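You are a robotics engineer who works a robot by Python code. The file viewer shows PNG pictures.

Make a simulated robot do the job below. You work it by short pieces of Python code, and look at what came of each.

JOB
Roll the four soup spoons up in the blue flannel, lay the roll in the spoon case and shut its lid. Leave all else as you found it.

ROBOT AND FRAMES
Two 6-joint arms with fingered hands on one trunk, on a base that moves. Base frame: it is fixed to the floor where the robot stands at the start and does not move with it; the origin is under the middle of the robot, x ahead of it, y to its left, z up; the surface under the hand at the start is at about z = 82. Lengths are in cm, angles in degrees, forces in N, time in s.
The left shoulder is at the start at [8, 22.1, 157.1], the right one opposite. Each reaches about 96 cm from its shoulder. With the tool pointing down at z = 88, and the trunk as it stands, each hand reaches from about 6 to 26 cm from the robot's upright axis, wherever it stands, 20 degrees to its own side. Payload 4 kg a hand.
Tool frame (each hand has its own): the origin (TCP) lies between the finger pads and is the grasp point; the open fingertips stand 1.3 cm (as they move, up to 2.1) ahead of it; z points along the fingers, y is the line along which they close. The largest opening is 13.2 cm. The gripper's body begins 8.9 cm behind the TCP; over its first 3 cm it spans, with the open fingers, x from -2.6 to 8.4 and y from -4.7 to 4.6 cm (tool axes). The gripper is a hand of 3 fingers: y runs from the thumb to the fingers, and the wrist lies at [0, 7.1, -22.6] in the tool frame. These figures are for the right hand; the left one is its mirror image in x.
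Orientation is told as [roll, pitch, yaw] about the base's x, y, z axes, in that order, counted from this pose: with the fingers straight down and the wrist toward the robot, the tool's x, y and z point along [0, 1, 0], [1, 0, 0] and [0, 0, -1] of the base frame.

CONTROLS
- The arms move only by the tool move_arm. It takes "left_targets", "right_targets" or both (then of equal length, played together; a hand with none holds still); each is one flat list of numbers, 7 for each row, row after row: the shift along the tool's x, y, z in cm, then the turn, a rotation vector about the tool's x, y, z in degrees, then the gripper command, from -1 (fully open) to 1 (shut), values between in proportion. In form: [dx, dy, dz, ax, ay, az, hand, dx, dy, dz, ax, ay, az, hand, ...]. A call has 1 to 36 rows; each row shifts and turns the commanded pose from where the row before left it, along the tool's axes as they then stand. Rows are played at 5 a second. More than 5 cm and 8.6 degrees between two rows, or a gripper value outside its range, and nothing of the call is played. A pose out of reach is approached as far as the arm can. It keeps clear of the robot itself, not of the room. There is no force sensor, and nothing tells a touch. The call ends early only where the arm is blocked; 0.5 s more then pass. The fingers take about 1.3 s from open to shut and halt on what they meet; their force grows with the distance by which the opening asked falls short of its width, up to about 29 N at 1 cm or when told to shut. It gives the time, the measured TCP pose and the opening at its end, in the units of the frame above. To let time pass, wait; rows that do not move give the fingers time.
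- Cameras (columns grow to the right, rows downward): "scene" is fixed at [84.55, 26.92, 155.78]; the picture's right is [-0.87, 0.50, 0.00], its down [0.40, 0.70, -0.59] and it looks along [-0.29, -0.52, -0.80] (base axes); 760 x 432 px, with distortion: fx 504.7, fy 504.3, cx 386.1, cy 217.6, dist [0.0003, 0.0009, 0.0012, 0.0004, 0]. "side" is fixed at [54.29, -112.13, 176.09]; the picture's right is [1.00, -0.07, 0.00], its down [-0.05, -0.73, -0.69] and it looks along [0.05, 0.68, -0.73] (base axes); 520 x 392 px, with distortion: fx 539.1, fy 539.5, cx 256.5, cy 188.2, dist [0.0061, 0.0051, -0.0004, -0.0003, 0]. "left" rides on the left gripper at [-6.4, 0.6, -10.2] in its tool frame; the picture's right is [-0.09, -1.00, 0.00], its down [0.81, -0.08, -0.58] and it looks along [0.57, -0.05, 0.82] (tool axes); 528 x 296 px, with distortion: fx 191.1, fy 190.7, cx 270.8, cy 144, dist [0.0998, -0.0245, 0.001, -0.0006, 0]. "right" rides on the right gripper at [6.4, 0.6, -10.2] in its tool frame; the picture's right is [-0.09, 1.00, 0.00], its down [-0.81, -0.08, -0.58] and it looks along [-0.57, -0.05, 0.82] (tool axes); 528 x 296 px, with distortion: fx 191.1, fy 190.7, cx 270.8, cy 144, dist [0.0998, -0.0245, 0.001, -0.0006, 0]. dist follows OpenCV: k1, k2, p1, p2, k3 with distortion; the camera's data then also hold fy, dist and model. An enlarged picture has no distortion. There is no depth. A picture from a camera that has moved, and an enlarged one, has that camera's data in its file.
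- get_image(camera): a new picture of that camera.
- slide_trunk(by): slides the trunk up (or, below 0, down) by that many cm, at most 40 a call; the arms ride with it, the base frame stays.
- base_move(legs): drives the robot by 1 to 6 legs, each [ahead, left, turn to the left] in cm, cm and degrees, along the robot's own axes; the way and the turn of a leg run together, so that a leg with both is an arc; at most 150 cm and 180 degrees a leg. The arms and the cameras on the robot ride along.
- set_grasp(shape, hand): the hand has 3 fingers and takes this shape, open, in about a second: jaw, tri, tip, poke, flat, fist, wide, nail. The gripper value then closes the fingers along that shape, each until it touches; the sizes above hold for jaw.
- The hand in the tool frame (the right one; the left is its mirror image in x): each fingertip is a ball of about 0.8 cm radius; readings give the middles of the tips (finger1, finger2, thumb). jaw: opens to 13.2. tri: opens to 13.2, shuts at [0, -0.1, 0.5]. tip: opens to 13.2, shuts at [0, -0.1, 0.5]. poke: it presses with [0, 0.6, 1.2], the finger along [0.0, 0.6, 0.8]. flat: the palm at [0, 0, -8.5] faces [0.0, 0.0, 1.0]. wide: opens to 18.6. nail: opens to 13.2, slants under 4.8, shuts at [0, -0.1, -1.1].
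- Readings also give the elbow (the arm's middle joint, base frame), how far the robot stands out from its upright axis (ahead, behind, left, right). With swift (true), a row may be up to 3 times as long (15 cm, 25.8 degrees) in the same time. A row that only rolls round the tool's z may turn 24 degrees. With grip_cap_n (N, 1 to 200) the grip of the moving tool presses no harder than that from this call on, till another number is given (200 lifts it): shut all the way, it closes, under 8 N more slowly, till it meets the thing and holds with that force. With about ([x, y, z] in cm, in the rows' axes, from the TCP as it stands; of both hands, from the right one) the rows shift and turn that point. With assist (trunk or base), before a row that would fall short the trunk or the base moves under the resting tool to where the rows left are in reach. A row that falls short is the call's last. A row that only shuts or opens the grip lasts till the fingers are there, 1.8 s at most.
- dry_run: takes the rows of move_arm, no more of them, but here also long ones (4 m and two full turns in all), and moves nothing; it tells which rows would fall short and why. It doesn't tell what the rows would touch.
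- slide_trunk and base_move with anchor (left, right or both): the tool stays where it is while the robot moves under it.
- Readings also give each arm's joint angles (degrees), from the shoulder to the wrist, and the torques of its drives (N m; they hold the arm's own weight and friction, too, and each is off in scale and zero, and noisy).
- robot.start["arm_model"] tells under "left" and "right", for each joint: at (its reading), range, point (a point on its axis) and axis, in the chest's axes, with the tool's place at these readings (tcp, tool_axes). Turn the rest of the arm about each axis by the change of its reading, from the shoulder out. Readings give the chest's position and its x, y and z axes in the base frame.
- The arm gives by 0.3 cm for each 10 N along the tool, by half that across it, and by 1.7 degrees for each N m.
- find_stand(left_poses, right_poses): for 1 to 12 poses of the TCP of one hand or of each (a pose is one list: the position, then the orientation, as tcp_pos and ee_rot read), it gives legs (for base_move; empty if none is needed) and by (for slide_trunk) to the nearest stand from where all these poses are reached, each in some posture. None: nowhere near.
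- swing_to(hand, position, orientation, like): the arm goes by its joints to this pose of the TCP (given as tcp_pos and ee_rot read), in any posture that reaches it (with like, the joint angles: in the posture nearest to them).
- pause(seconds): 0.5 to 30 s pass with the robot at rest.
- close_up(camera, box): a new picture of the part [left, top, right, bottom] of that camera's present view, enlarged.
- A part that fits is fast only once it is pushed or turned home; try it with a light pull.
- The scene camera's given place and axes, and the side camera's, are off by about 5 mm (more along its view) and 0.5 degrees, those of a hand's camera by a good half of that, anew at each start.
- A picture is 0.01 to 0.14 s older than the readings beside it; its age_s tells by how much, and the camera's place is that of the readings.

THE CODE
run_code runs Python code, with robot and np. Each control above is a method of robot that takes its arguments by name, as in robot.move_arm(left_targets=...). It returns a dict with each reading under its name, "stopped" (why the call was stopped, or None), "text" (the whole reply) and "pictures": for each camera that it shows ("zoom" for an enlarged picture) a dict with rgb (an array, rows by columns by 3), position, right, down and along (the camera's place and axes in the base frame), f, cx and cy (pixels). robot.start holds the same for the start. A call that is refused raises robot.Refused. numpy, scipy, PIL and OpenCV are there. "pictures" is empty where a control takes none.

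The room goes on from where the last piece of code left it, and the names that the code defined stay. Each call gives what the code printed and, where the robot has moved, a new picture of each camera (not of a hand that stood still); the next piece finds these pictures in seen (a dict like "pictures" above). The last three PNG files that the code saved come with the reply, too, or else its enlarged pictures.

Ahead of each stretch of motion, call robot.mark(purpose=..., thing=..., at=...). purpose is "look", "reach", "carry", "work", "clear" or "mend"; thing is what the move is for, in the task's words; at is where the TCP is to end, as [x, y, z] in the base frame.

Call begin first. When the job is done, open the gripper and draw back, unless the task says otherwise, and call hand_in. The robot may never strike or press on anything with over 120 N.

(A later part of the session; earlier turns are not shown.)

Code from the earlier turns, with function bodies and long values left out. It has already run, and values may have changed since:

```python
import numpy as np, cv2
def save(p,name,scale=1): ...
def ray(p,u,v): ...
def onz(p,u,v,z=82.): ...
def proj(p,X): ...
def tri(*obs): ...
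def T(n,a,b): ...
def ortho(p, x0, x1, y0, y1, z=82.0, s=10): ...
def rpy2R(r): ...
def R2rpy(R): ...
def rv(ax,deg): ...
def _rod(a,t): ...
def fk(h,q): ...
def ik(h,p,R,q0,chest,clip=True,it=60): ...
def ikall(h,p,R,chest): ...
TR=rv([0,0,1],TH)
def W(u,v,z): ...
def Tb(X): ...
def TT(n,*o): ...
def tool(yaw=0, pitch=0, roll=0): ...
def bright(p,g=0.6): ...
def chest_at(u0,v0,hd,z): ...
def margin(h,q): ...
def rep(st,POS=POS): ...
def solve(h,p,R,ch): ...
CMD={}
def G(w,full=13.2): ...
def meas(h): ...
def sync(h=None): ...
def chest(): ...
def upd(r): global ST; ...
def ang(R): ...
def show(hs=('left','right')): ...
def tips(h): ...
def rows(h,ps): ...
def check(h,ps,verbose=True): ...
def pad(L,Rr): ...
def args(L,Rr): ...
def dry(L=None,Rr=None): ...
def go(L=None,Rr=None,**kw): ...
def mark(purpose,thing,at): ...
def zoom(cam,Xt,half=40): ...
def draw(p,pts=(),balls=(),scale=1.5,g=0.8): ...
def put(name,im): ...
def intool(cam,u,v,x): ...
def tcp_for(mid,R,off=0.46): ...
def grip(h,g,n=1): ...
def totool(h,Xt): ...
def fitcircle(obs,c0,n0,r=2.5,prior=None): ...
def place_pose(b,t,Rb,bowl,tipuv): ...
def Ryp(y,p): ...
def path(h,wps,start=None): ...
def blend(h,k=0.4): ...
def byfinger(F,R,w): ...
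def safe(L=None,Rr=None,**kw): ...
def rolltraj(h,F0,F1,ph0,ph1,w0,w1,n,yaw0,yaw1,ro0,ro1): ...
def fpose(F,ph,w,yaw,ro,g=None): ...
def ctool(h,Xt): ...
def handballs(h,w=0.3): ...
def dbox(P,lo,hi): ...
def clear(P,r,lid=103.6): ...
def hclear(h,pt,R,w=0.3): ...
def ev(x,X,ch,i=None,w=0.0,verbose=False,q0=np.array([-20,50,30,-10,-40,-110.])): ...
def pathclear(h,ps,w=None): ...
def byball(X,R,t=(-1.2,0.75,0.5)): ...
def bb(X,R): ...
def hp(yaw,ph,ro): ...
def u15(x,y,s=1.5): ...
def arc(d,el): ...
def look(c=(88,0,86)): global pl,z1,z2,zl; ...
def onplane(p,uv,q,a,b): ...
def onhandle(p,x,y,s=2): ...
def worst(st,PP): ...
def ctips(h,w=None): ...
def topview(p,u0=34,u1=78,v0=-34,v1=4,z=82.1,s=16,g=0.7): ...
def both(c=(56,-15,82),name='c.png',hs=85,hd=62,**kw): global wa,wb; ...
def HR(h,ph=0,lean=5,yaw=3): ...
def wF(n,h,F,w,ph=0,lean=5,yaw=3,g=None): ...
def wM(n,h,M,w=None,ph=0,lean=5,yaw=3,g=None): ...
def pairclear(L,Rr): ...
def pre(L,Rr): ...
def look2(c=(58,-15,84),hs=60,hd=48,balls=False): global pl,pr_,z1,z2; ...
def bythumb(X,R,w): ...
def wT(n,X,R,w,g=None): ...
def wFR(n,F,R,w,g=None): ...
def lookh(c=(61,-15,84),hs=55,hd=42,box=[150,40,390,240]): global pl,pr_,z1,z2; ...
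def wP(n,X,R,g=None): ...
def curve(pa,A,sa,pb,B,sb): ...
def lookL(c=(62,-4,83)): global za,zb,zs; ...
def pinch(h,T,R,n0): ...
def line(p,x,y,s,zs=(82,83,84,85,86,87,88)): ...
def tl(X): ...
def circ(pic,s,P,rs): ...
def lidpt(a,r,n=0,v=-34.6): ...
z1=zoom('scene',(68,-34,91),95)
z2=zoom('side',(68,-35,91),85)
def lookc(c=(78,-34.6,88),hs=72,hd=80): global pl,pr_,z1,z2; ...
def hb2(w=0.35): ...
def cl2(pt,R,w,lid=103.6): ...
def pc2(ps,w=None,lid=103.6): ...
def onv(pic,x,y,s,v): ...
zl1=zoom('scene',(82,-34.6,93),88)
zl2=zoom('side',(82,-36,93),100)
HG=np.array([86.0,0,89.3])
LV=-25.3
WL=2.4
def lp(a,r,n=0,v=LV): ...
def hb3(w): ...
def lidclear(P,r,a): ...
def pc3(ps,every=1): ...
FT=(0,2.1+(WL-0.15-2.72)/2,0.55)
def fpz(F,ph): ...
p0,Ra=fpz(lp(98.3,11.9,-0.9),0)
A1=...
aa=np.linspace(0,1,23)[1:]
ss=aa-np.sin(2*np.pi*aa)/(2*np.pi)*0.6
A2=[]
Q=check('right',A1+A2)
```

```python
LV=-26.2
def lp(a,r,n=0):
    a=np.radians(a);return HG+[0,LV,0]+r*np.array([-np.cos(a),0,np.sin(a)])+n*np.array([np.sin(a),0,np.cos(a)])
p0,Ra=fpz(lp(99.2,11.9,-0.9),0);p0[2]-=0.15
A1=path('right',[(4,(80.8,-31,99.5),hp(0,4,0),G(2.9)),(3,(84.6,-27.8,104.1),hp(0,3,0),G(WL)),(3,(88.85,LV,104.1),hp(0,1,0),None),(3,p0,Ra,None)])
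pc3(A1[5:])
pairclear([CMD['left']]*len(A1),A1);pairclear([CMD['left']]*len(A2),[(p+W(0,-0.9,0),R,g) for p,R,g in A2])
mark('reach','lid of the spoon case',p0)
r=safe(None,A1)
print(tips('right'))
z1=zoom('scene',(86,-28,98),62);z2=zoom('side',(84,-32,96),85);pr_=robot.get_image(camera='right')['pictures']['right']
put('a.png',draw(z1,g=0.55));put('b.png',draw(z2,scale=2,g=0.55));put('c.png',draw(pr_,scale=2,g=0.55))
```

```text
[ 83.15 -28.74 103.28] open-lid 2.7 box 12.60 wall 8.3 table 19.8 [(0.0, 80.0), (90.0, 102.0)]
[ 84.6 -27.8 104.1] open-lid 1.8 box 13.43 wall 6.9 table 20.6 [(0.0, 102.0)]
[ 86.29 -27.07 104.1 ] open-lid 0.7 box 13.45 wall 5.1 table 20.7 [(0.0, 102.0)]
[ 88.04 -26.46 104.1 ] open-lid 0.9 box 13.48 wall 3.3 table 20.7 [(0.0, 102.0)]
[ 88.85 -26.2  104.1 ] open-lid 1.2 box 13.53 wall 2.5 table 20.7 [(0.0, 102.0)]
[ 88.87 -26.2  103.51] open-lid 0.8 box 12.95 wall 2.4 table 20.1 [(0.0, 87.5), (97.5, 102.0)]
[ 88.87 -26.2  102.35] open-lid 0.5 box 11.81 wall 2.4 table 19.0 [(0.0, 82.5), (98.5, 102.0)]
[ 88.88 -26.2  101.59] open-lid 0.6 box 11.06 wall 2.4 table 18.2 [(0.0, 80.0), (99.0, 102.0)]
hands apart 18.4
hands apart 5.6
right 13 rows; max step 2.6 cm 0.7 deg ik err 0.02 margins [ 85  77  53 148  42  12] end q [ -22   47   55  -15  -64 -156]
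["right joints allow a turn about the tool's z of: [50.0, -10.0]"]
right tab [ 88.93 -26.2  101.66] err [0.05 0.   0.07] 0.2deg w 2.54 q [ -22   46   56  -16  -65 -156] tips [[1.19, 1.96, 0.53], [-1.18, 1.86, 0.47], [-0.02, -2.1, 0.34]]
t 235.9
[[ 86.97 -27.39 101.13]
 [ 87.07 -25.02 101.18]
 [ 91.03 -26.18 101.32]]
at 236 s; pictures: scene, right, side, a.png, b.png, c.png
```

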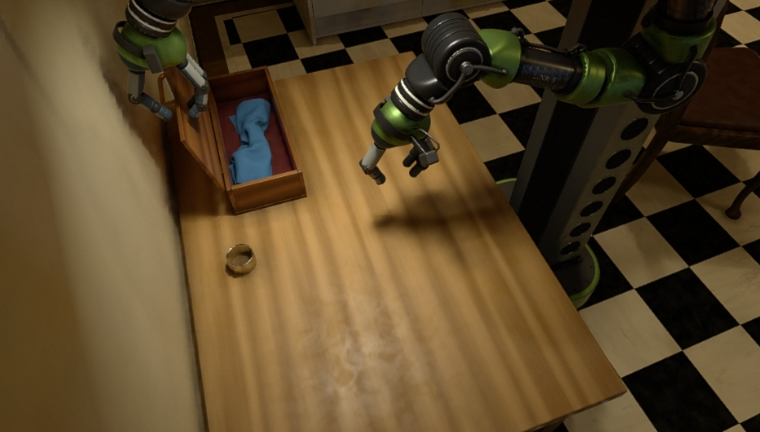

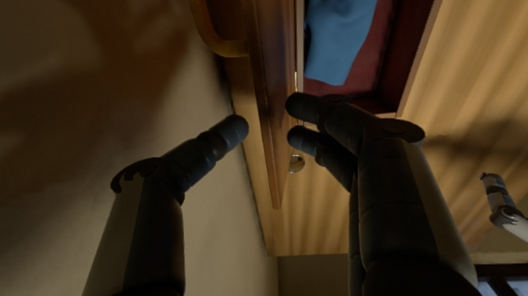

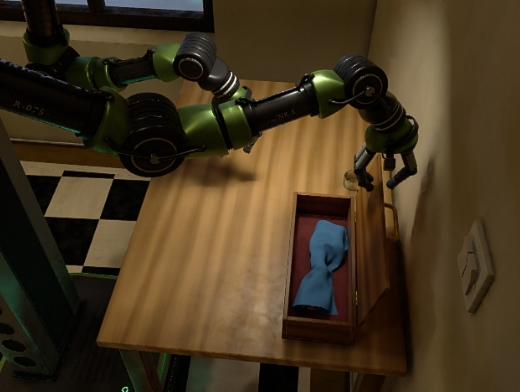

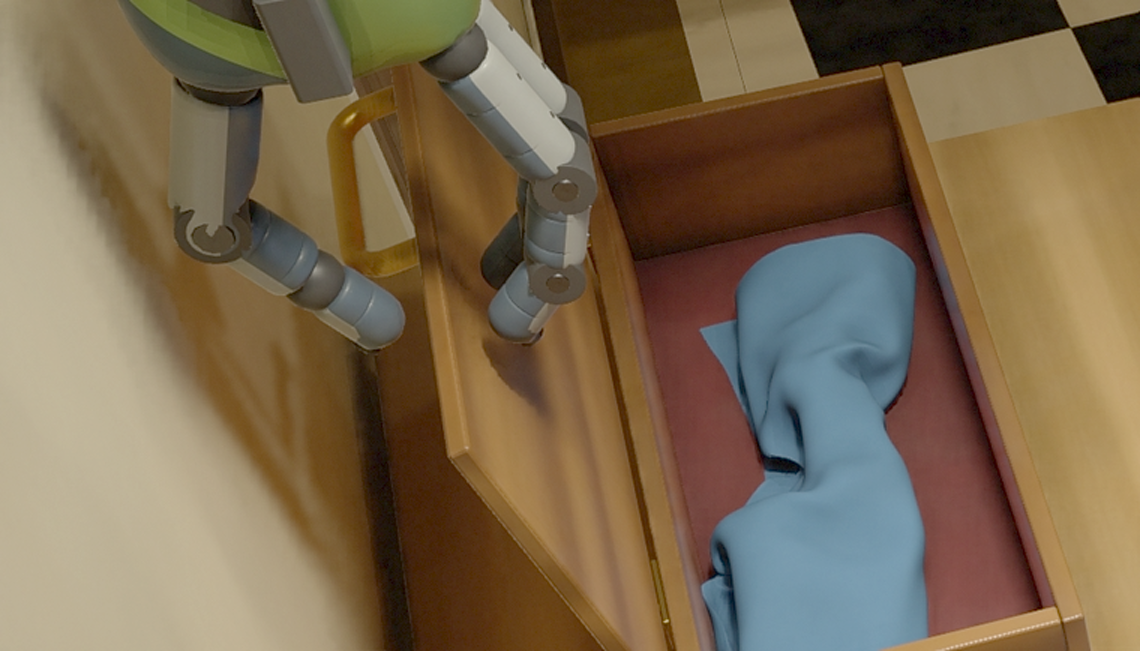

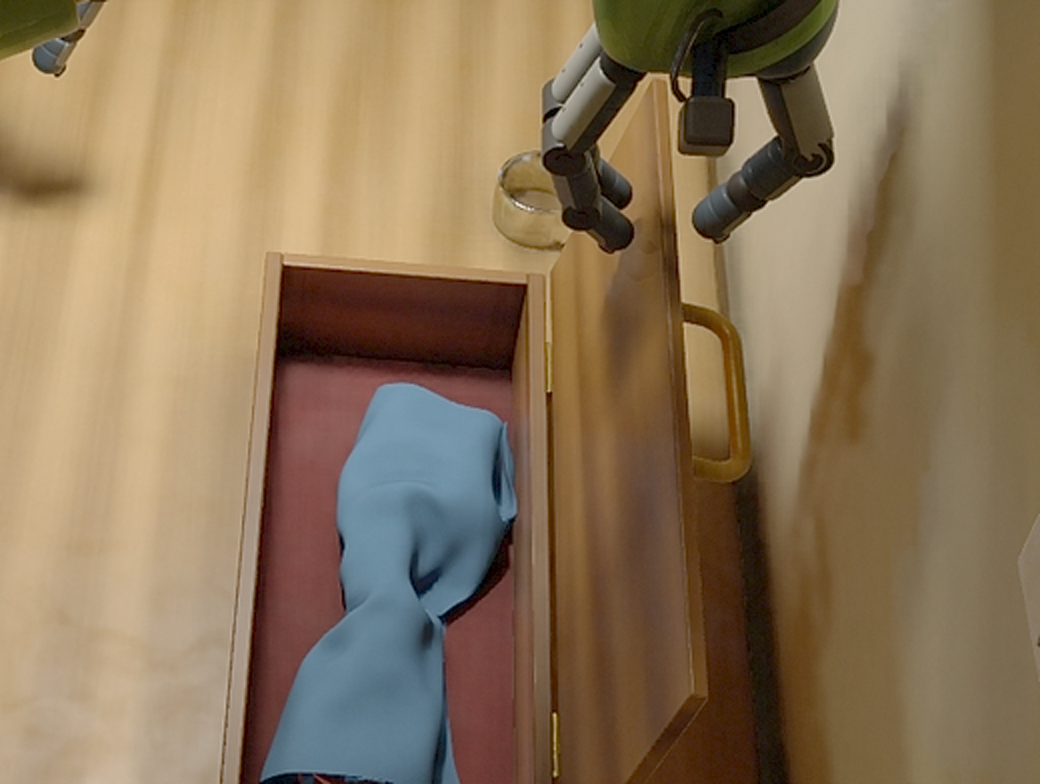

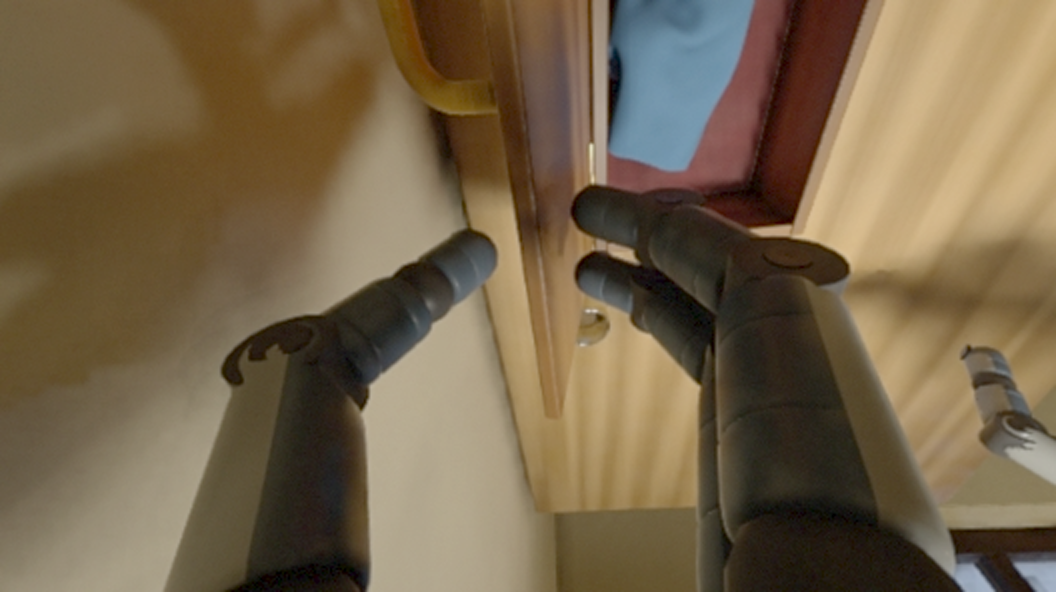

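```python
A2=[]
for s in ss:
    a=99.2+(11-99.2)*s;ph=np.interp(-a,[-99.2,-80,-55,-30,-11],[0,10,22,32,38]);rr=np.interp(-a,[-99.2,-94,-60,-11],[11.72,11.5,11.6,11.9])
    p_,R_=fpz(lp(a,rr,-0.9),ph);A2.append((W(*p_),R_,G(WL)))
pc3(A2,3)
mark('work','lid of the spoon case',Tb(A2[-1][0]))
r=safe(None,A2)
print(tips('right'))
z1=zoom('scene',(77,-30,91),70);z2=zoom('side',(77,-34,90),85);pr_=robot.get_image(camera='right')['pictures']['right']
put('a.png',draw(z1,g=0.55));put('b.png',draw(z2,scale=2,g=0.55));put('c.png',draw(pr_,scale=2,g=0.55))
```

```text
[ 88.5  -26.2  101.55] open-lid 0.3 box 10.97 wall 2.8 table 18.1 [(0.0, 78.0), (97.5, 102.0)]
[ 87.08 -26.2  101.51] open-lid -1.1 box 10.80 wall 4.5 table 18.0 [(0.0, 71.5), (90.5, 96.5)]
[ 84.61 -26.2  101.33] open-lid 0.9 box 10.43 wall 7.5 table 17.6 [(0.0, 60.5), (78.5, 85.0), (98.5, 102.0)]
[ 81.26 -26.2  100.18] open-lid 4.1 box 9.04 wall 11.7 table 16.2 [(0.0, 45.0), (61.5, 68.0), (83.5, 102.0)]
[ 78.18 -26.2   97.89] open-lid 6.8 box 6.53 wall 15.6 table 13.7 [(0.0, 28.5), (42.5, 48.5), (68.5, 102.0)]
[ 76.32 -26.2   95.28] open-lid 8.2 box 3.78 wall 18.1 table 11.0 [(0.0, 14.0), (26.5, 31.5), (58.5, 102.0)]
[ 75.55 -26.2   93.39] open-lid 8.6 box 1.82 wall 19.0 table 9.0 [(0.0, 4.5), (16.5, 20.0), (53.0, 102.0)]
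[ 75.28 -26.2   92.27] open-lid 8.7 box 0.67 wall 19.3 table 7.9 [(11.0, 13.5), (49.5, 102.0)]
right 22 rows; max step 1.3 cm 3.1 deg ik err 0.02 margins [71 71 53 99 50 16] end q [ -36    5   89  -65  -39 -112]
["right joints allow a turn about the tool's z of: [310.0, -20.0]"]
right tab [ 75.24 -26.14  92.36] err [-0.04  0.06  0.09] 0.1deg w 2.54 q [ -36    4   90  -65  -39 -112] tips [[1.19, 1.96, 0.53], [-1.21, 2.0, 0.51], [-0.02, -2.1, 0.34]]
t 240.8
[[ 74.02 -27.32  90.74]
 [ 73.98 -24.92  90.73]
 [ 77.11 -26.12  93.38]]
at 241 s; pictures: scene, right, side, a.png, b.png, c.png
```

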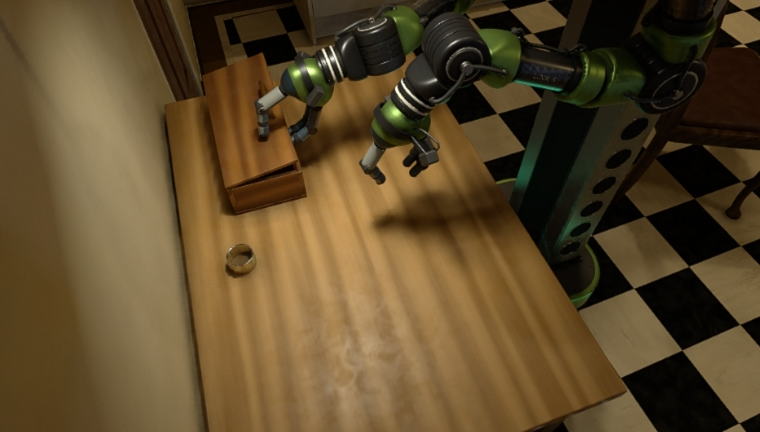

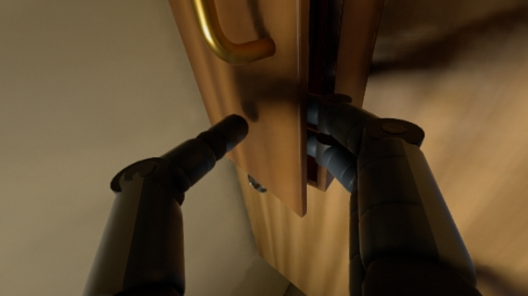

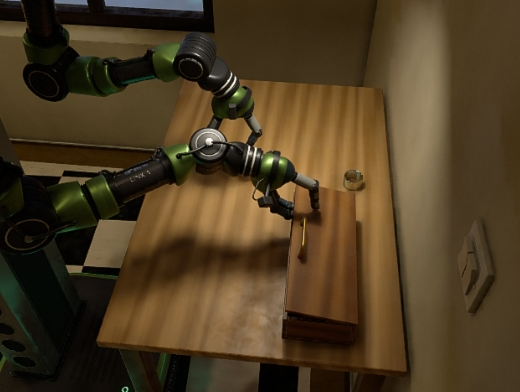

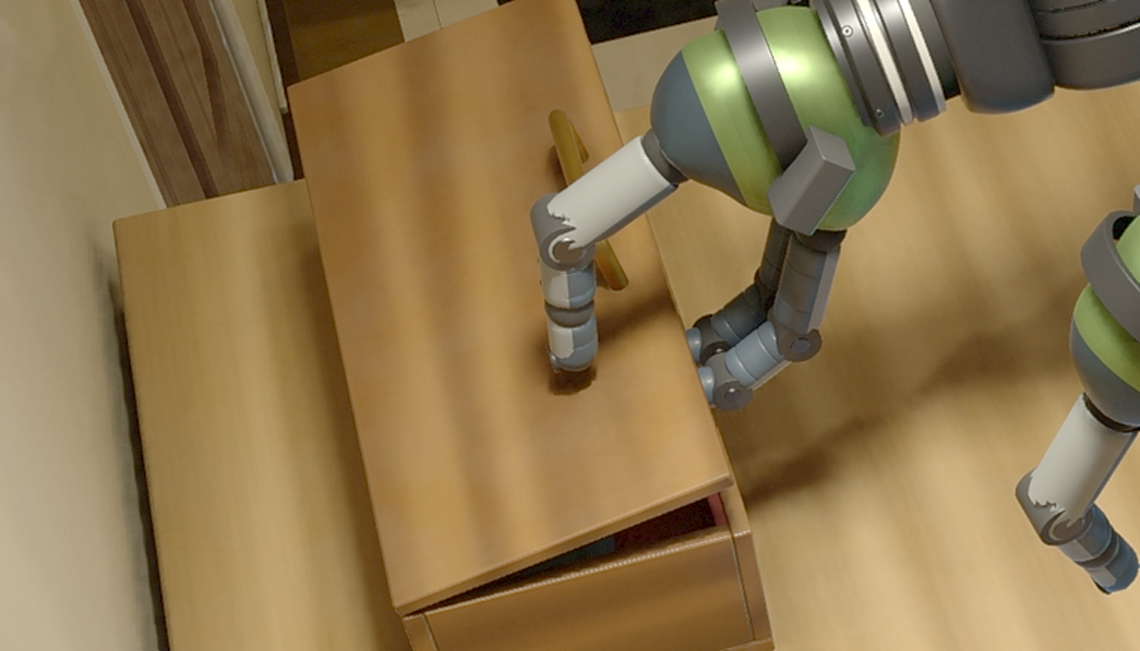

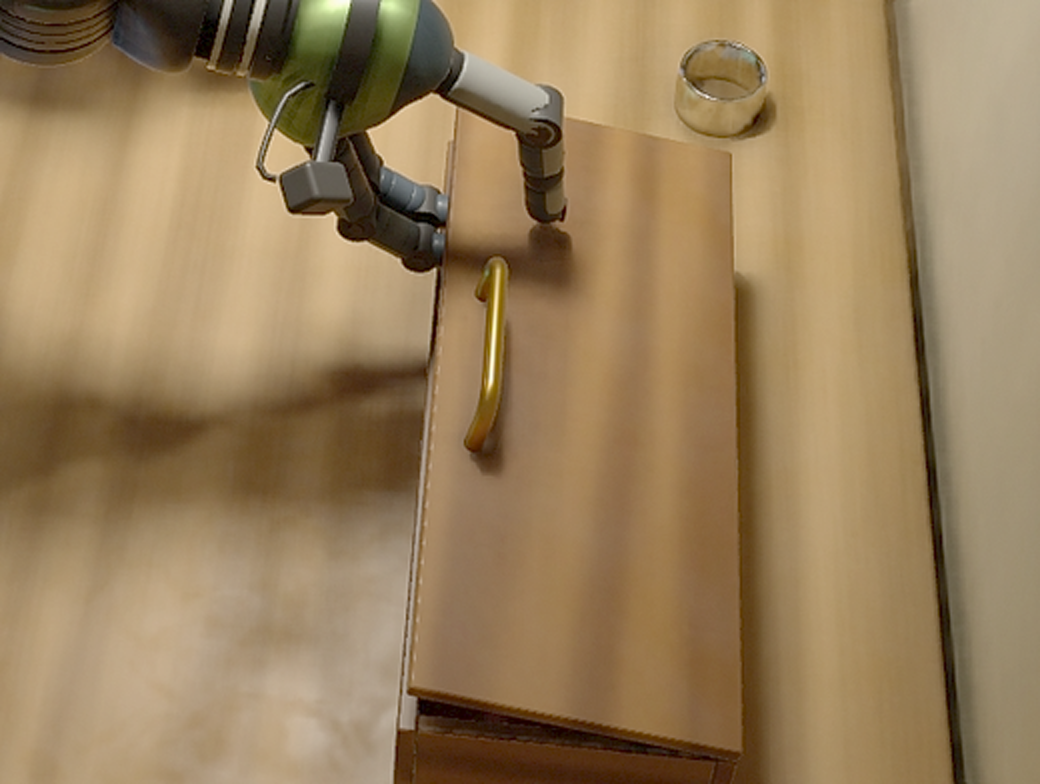

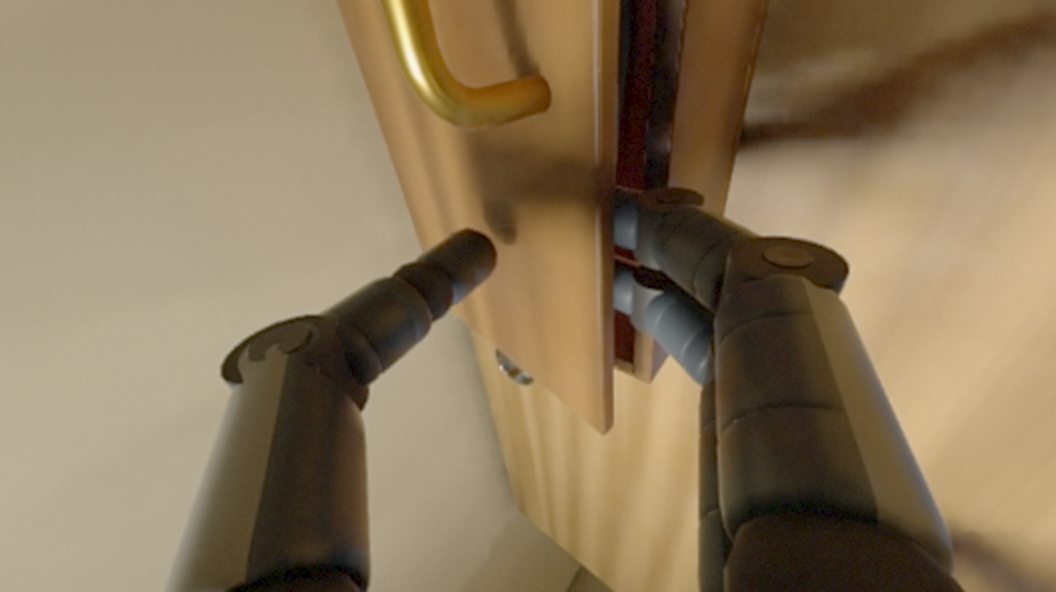

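```python
Re=hp(0,38,0)
cur=Tb(CMD['right'][0]);tf=tips('right')[:2].mean(0)
def at(u,z): return cur+np.array([u-tf[0],0,z-tf[2]])
A3=path('right',[(3,at(73.2,90.3),Re,None),(2,at(72.5,90.2),Re,None),(3,at(71.85,89.75),Re,None),(2,at(71.1,89.4),Re,None)])
pc3(A3);pairclear([CMD['left']]*len(A3),A3)
mark('work','lid of the spoon case',Tb(A3[-1][0]))
r=safe(None,A3)
print(tips('right'))
z1=zoom('scene',(78,-24,88),50);z2=zoom('side',(78,-42,88),55);pr_=robot.get_image(camera='right')['pictures']['right']
put('a.png',draw(z1,g=0.55));put('b.png',draw(z2,scale=2,g=0.5));put('c.png',draw(pr_,scale=2,g=0.55))
```

```text
[ 75.08 -26.2   92.14] open-lid 8.9 box 0.54 wall 19.5 table 7.7 [(10.0, 12.5), (48.5, 102.0)]
[ 74.79 -26.2   91.97] open-lid 9.1 box 0.36 wall 19.8 table 7.6 [(9.0, 11.5), (47.0, 102.0)]
[ 74.48 -26.2   91.84] open-lid 9.4 box 0.24 wall 20.1 table 7.4 [(8.5, 10.0), (45.5, 102.0)]
[ 74.12 -26.2   91.79] open-lid 9.7 box 0.19 wall 20.4 table 7.4 [(8.0, 9.5), (43.5, 102.0)]
[ 73.78 -26.2   91.74] open-lid 10.1 box 0.14 wall 20.8 table 7.3 [(7.5, 9.0), (41.0, 102.0)]
[ 73.55 -26.2   91.62] open-lid 10.2 box 0.08 wall 21.0 table 7.2 [(6.5, 8.5), (39.0, 102.0)]
[ 73.36 -26.2   91.46] open-lid 10.4 box 0.02 wall 21.2 table 7.1 [(5.5, 7.5), (38.0, 102.0)]
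[ 73.13 -26.2   91.29] open-lid 10.6 box 0.07 wall 21.4 table 6.9 [(3.0, 6.5), (36.5, 102.0)]
[ 72.71 -26.2   91.09] open-lid 11.0 box 0.37 wall 21.9 table 6.7 [(0.0, 5.0), (34.0, 102.0)]
[ 72.38 -26.2   90.94] open-lid 11.3 box 0.67 wall 22.2 table 6.5 [(0.0, 4.0), (30.5, 102.0)]
hands apart 5.7
right 10 rows; max step 0.5 cm 0.0 deg ik err 0.00 margins [69 67 56 96 75 60] end q [ -38    1   91  -68  -40 -109]
["right joints allow a turn about the tool's z of: [310.0, -20.0]"]
right tab [ 72.39 -26.13  90.97] err [0.02 0.07 0.03] 0.1deg w 2.54 q [ -38    1   92  -68  -41 -109] tips [[1.19, 1.96, 0.53], [-1.21, 2.0, 0.51], [-0.02, -2.1, 0.34]]
t 243.2
[[ 71.17 -27.32  89.35]
 [ 71.13 -24.92  89.34]
 [ 74.26 -26.11  91.99]]
at 243 s; pictures: scene, right, side, a.png, b.png, c.png
```

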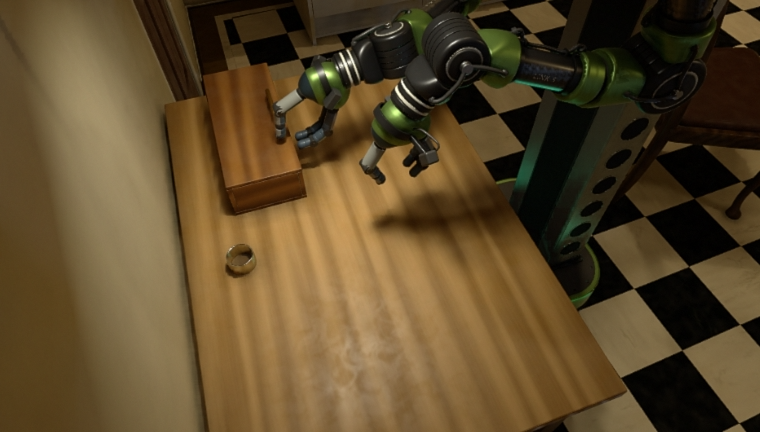

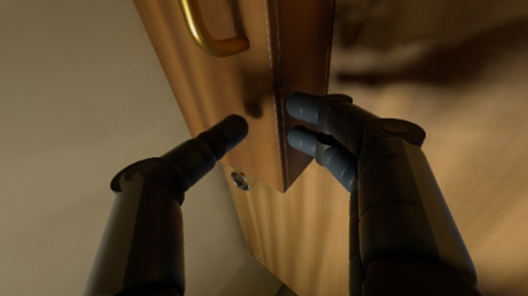

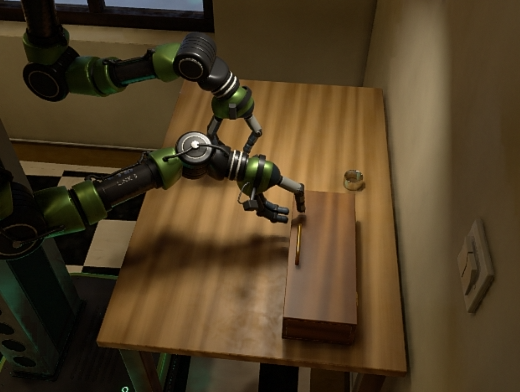

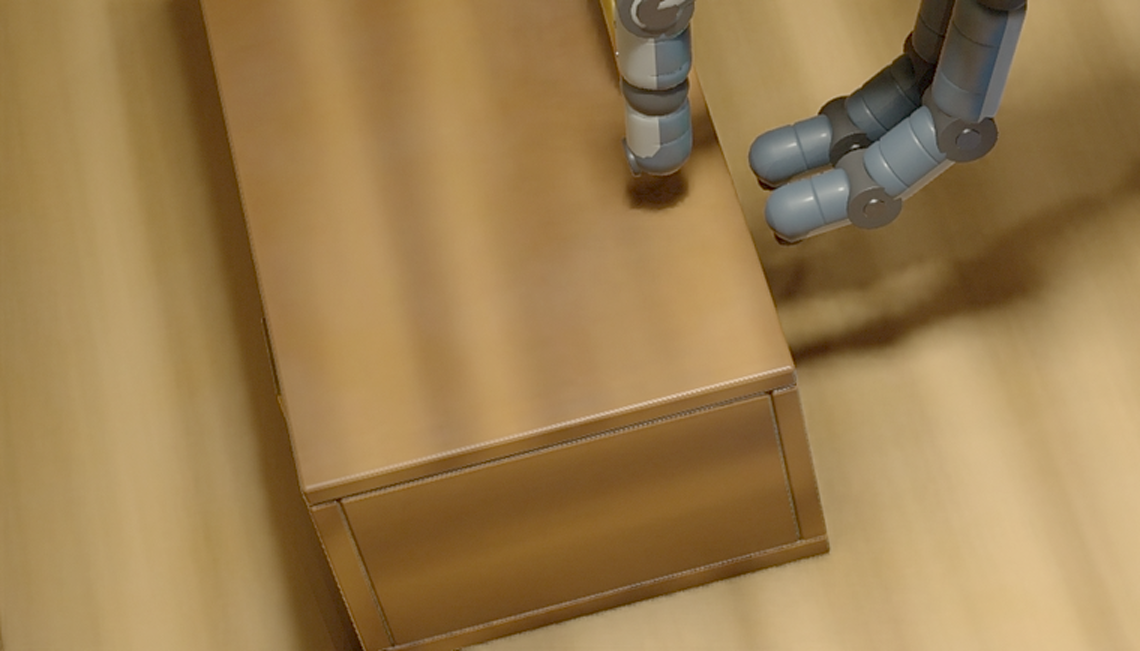

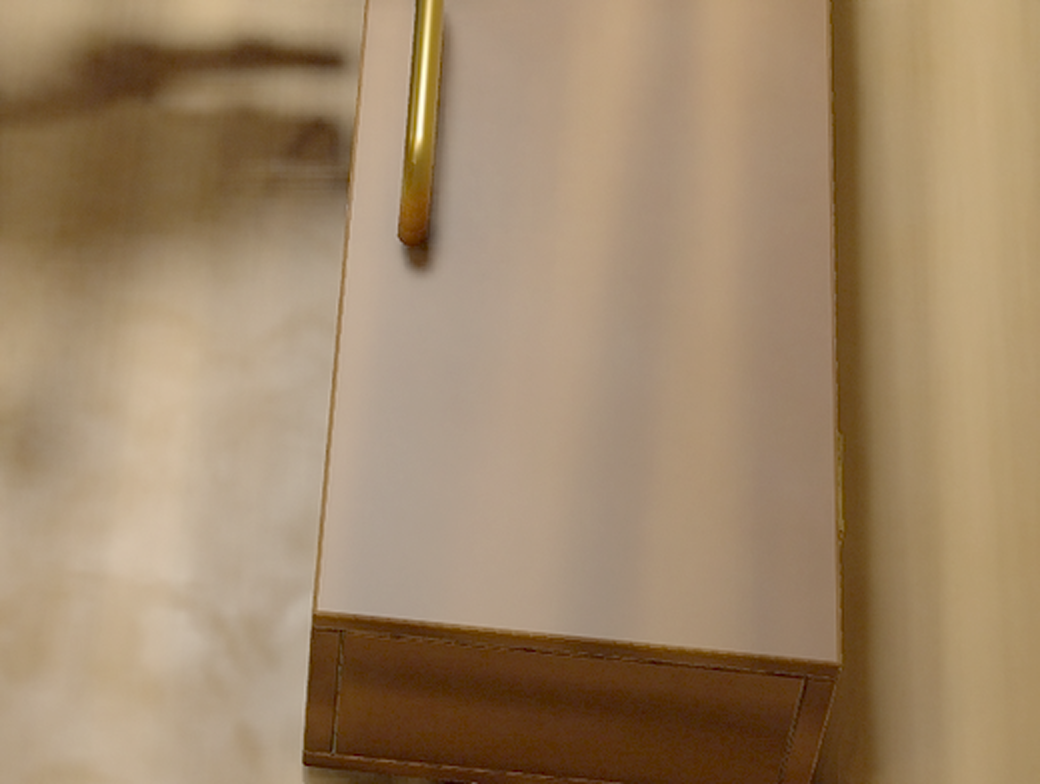

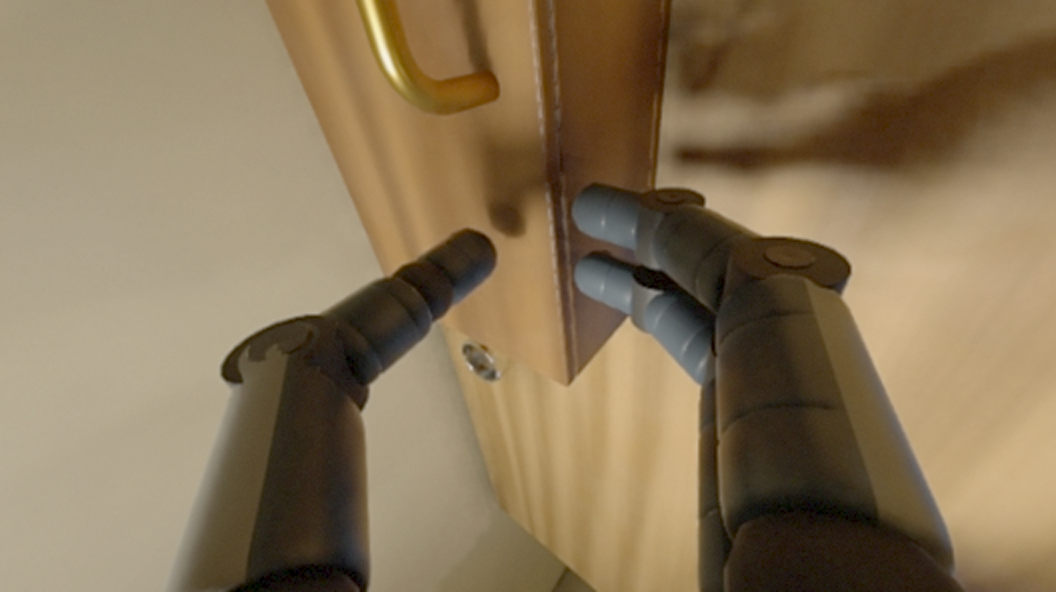

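```python
Rr=path('right',[(3,(69.5,-26.6,93.6),hp(0,33,0),G(4.5)),(6,(59,-33,100),hp(0,12,0),-1.0)])
L=path('left',[(9,(55,-6,99),hp(8,0,-6),-1.0)])
pc3(Rr,2);pairclear(L,Rr);pathclear('left',L)
mark('clear','spoon case',(59,-33,100))
r=safe(L,Rr)
z1=zoom('scene',(76,-24,86),110);z2=zoom('side',(74,-28,86),120)
put('a.png',draw(z1,g=0.6));put('b.png',draw(z2,scale=2,g=0.6))
```

```text
[ 71.68 -26.28  91.61] open-lid 11.8 box 1.77 wall 22.6 table 7.0 [(0.0, 8.0), (28.5, 102.0)]
[ 69.5 -26.6  93.6] open-lid 13.8 box 4.87 wall 24.1 table 8.7 [(0.0, 102.0)]
[ 65.94 -28.31  95.97] open-lid 16.4 box 7.91 wall 26.2 table 10.7 [(0.0, 102.0)]
[ 61.66 -31.15  98.48] open-lid 19.6 box 11.23 wall 29.0 table 13.2 [(0.0, 102.0)]
[ 59. -33. 100.] open-lid 20.9 box 12.72 wall 30.1 table 15.1 [(0.0, 102.0)]
hands apart 6.9
left {'wall': 32.4, 'case': 14.1, 'lid': 24.5, 'ring': 23.1, 'table': 9.9}
left 9 rows; max step 1.2 cm 0.0 deg ik err 0.02 margins [101  52  11 159  34   0] end q [   3  -14  136    1  -81 -172]
right 9 rows; max step 2.9 cm 3.5 deg ik err 0.00 margins [ 68  58  19 100  39  22] end q [ -34   -7  128  -27  -76 -150]
["left joints allow a turn about the tool's z of: [0.0, -70.0]", "right joints allow a turn about the tool's z of: [60.0, -20.0]"]
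left tab [54.93 -6.   99.02] err [-0.07  0.    0.02] 0.2deg w 13.16 q [   3  -15  136    1  -81 -173] tips [[-1.21, 7.48, 0.46], [1.22, 7.41, 0.52], [0.05, -7.53, 0.43]]
right tab [ 59.05 -32.96 100.09] err [0.05 0.04 0.09] 0.3deg w 13.12 q [ -35   -7  128  -28  -76 -150] tips [[1.23, 7.42, 0.51], [-1.18, 7.38, 0.48], [-0.04, -7.49, 0.43]]
t 245.8
at 246 s; pictures: scene, right, left, side, a.png, b.png
```

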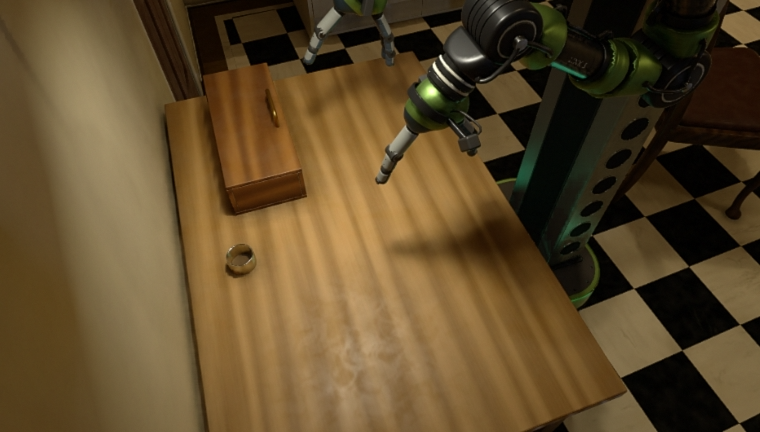

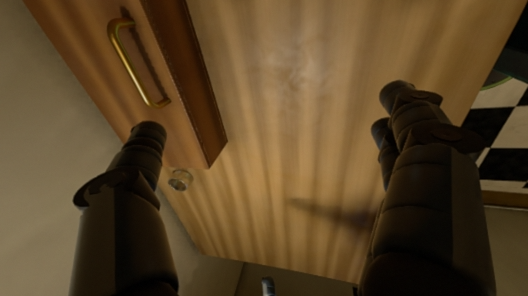

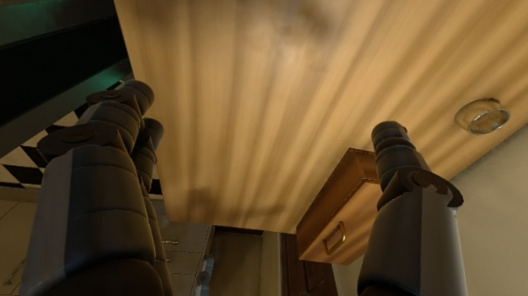

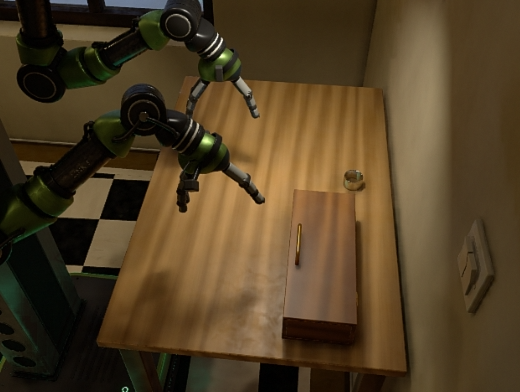

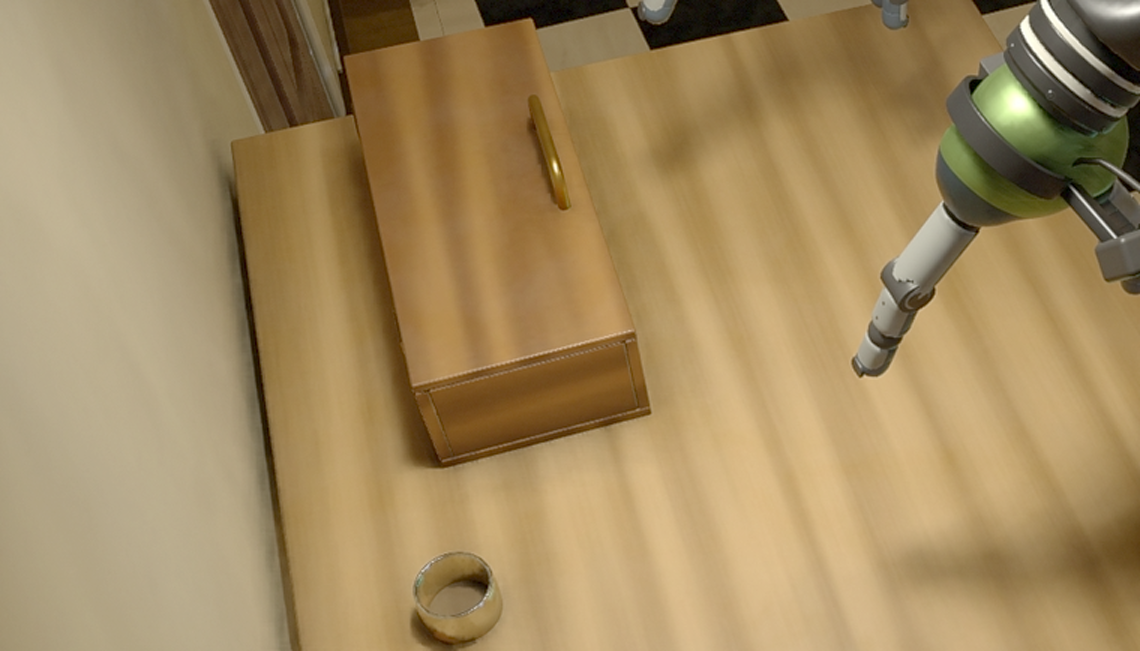

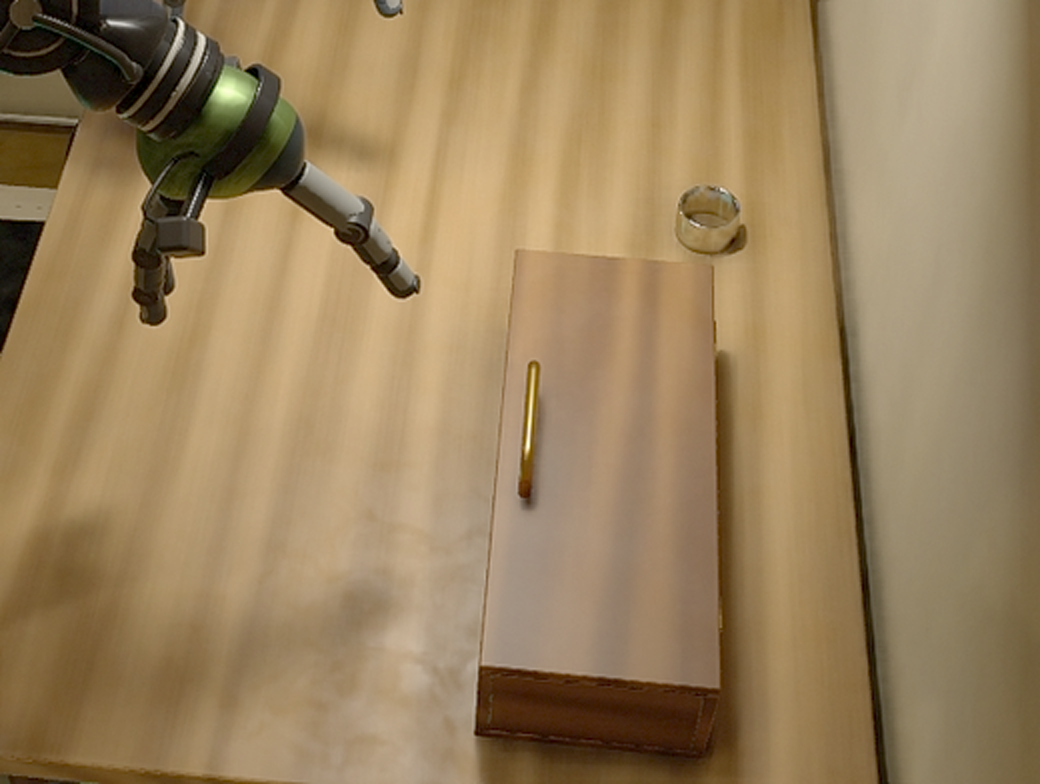

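Request:
hand_in()

```text
Handed in.
```

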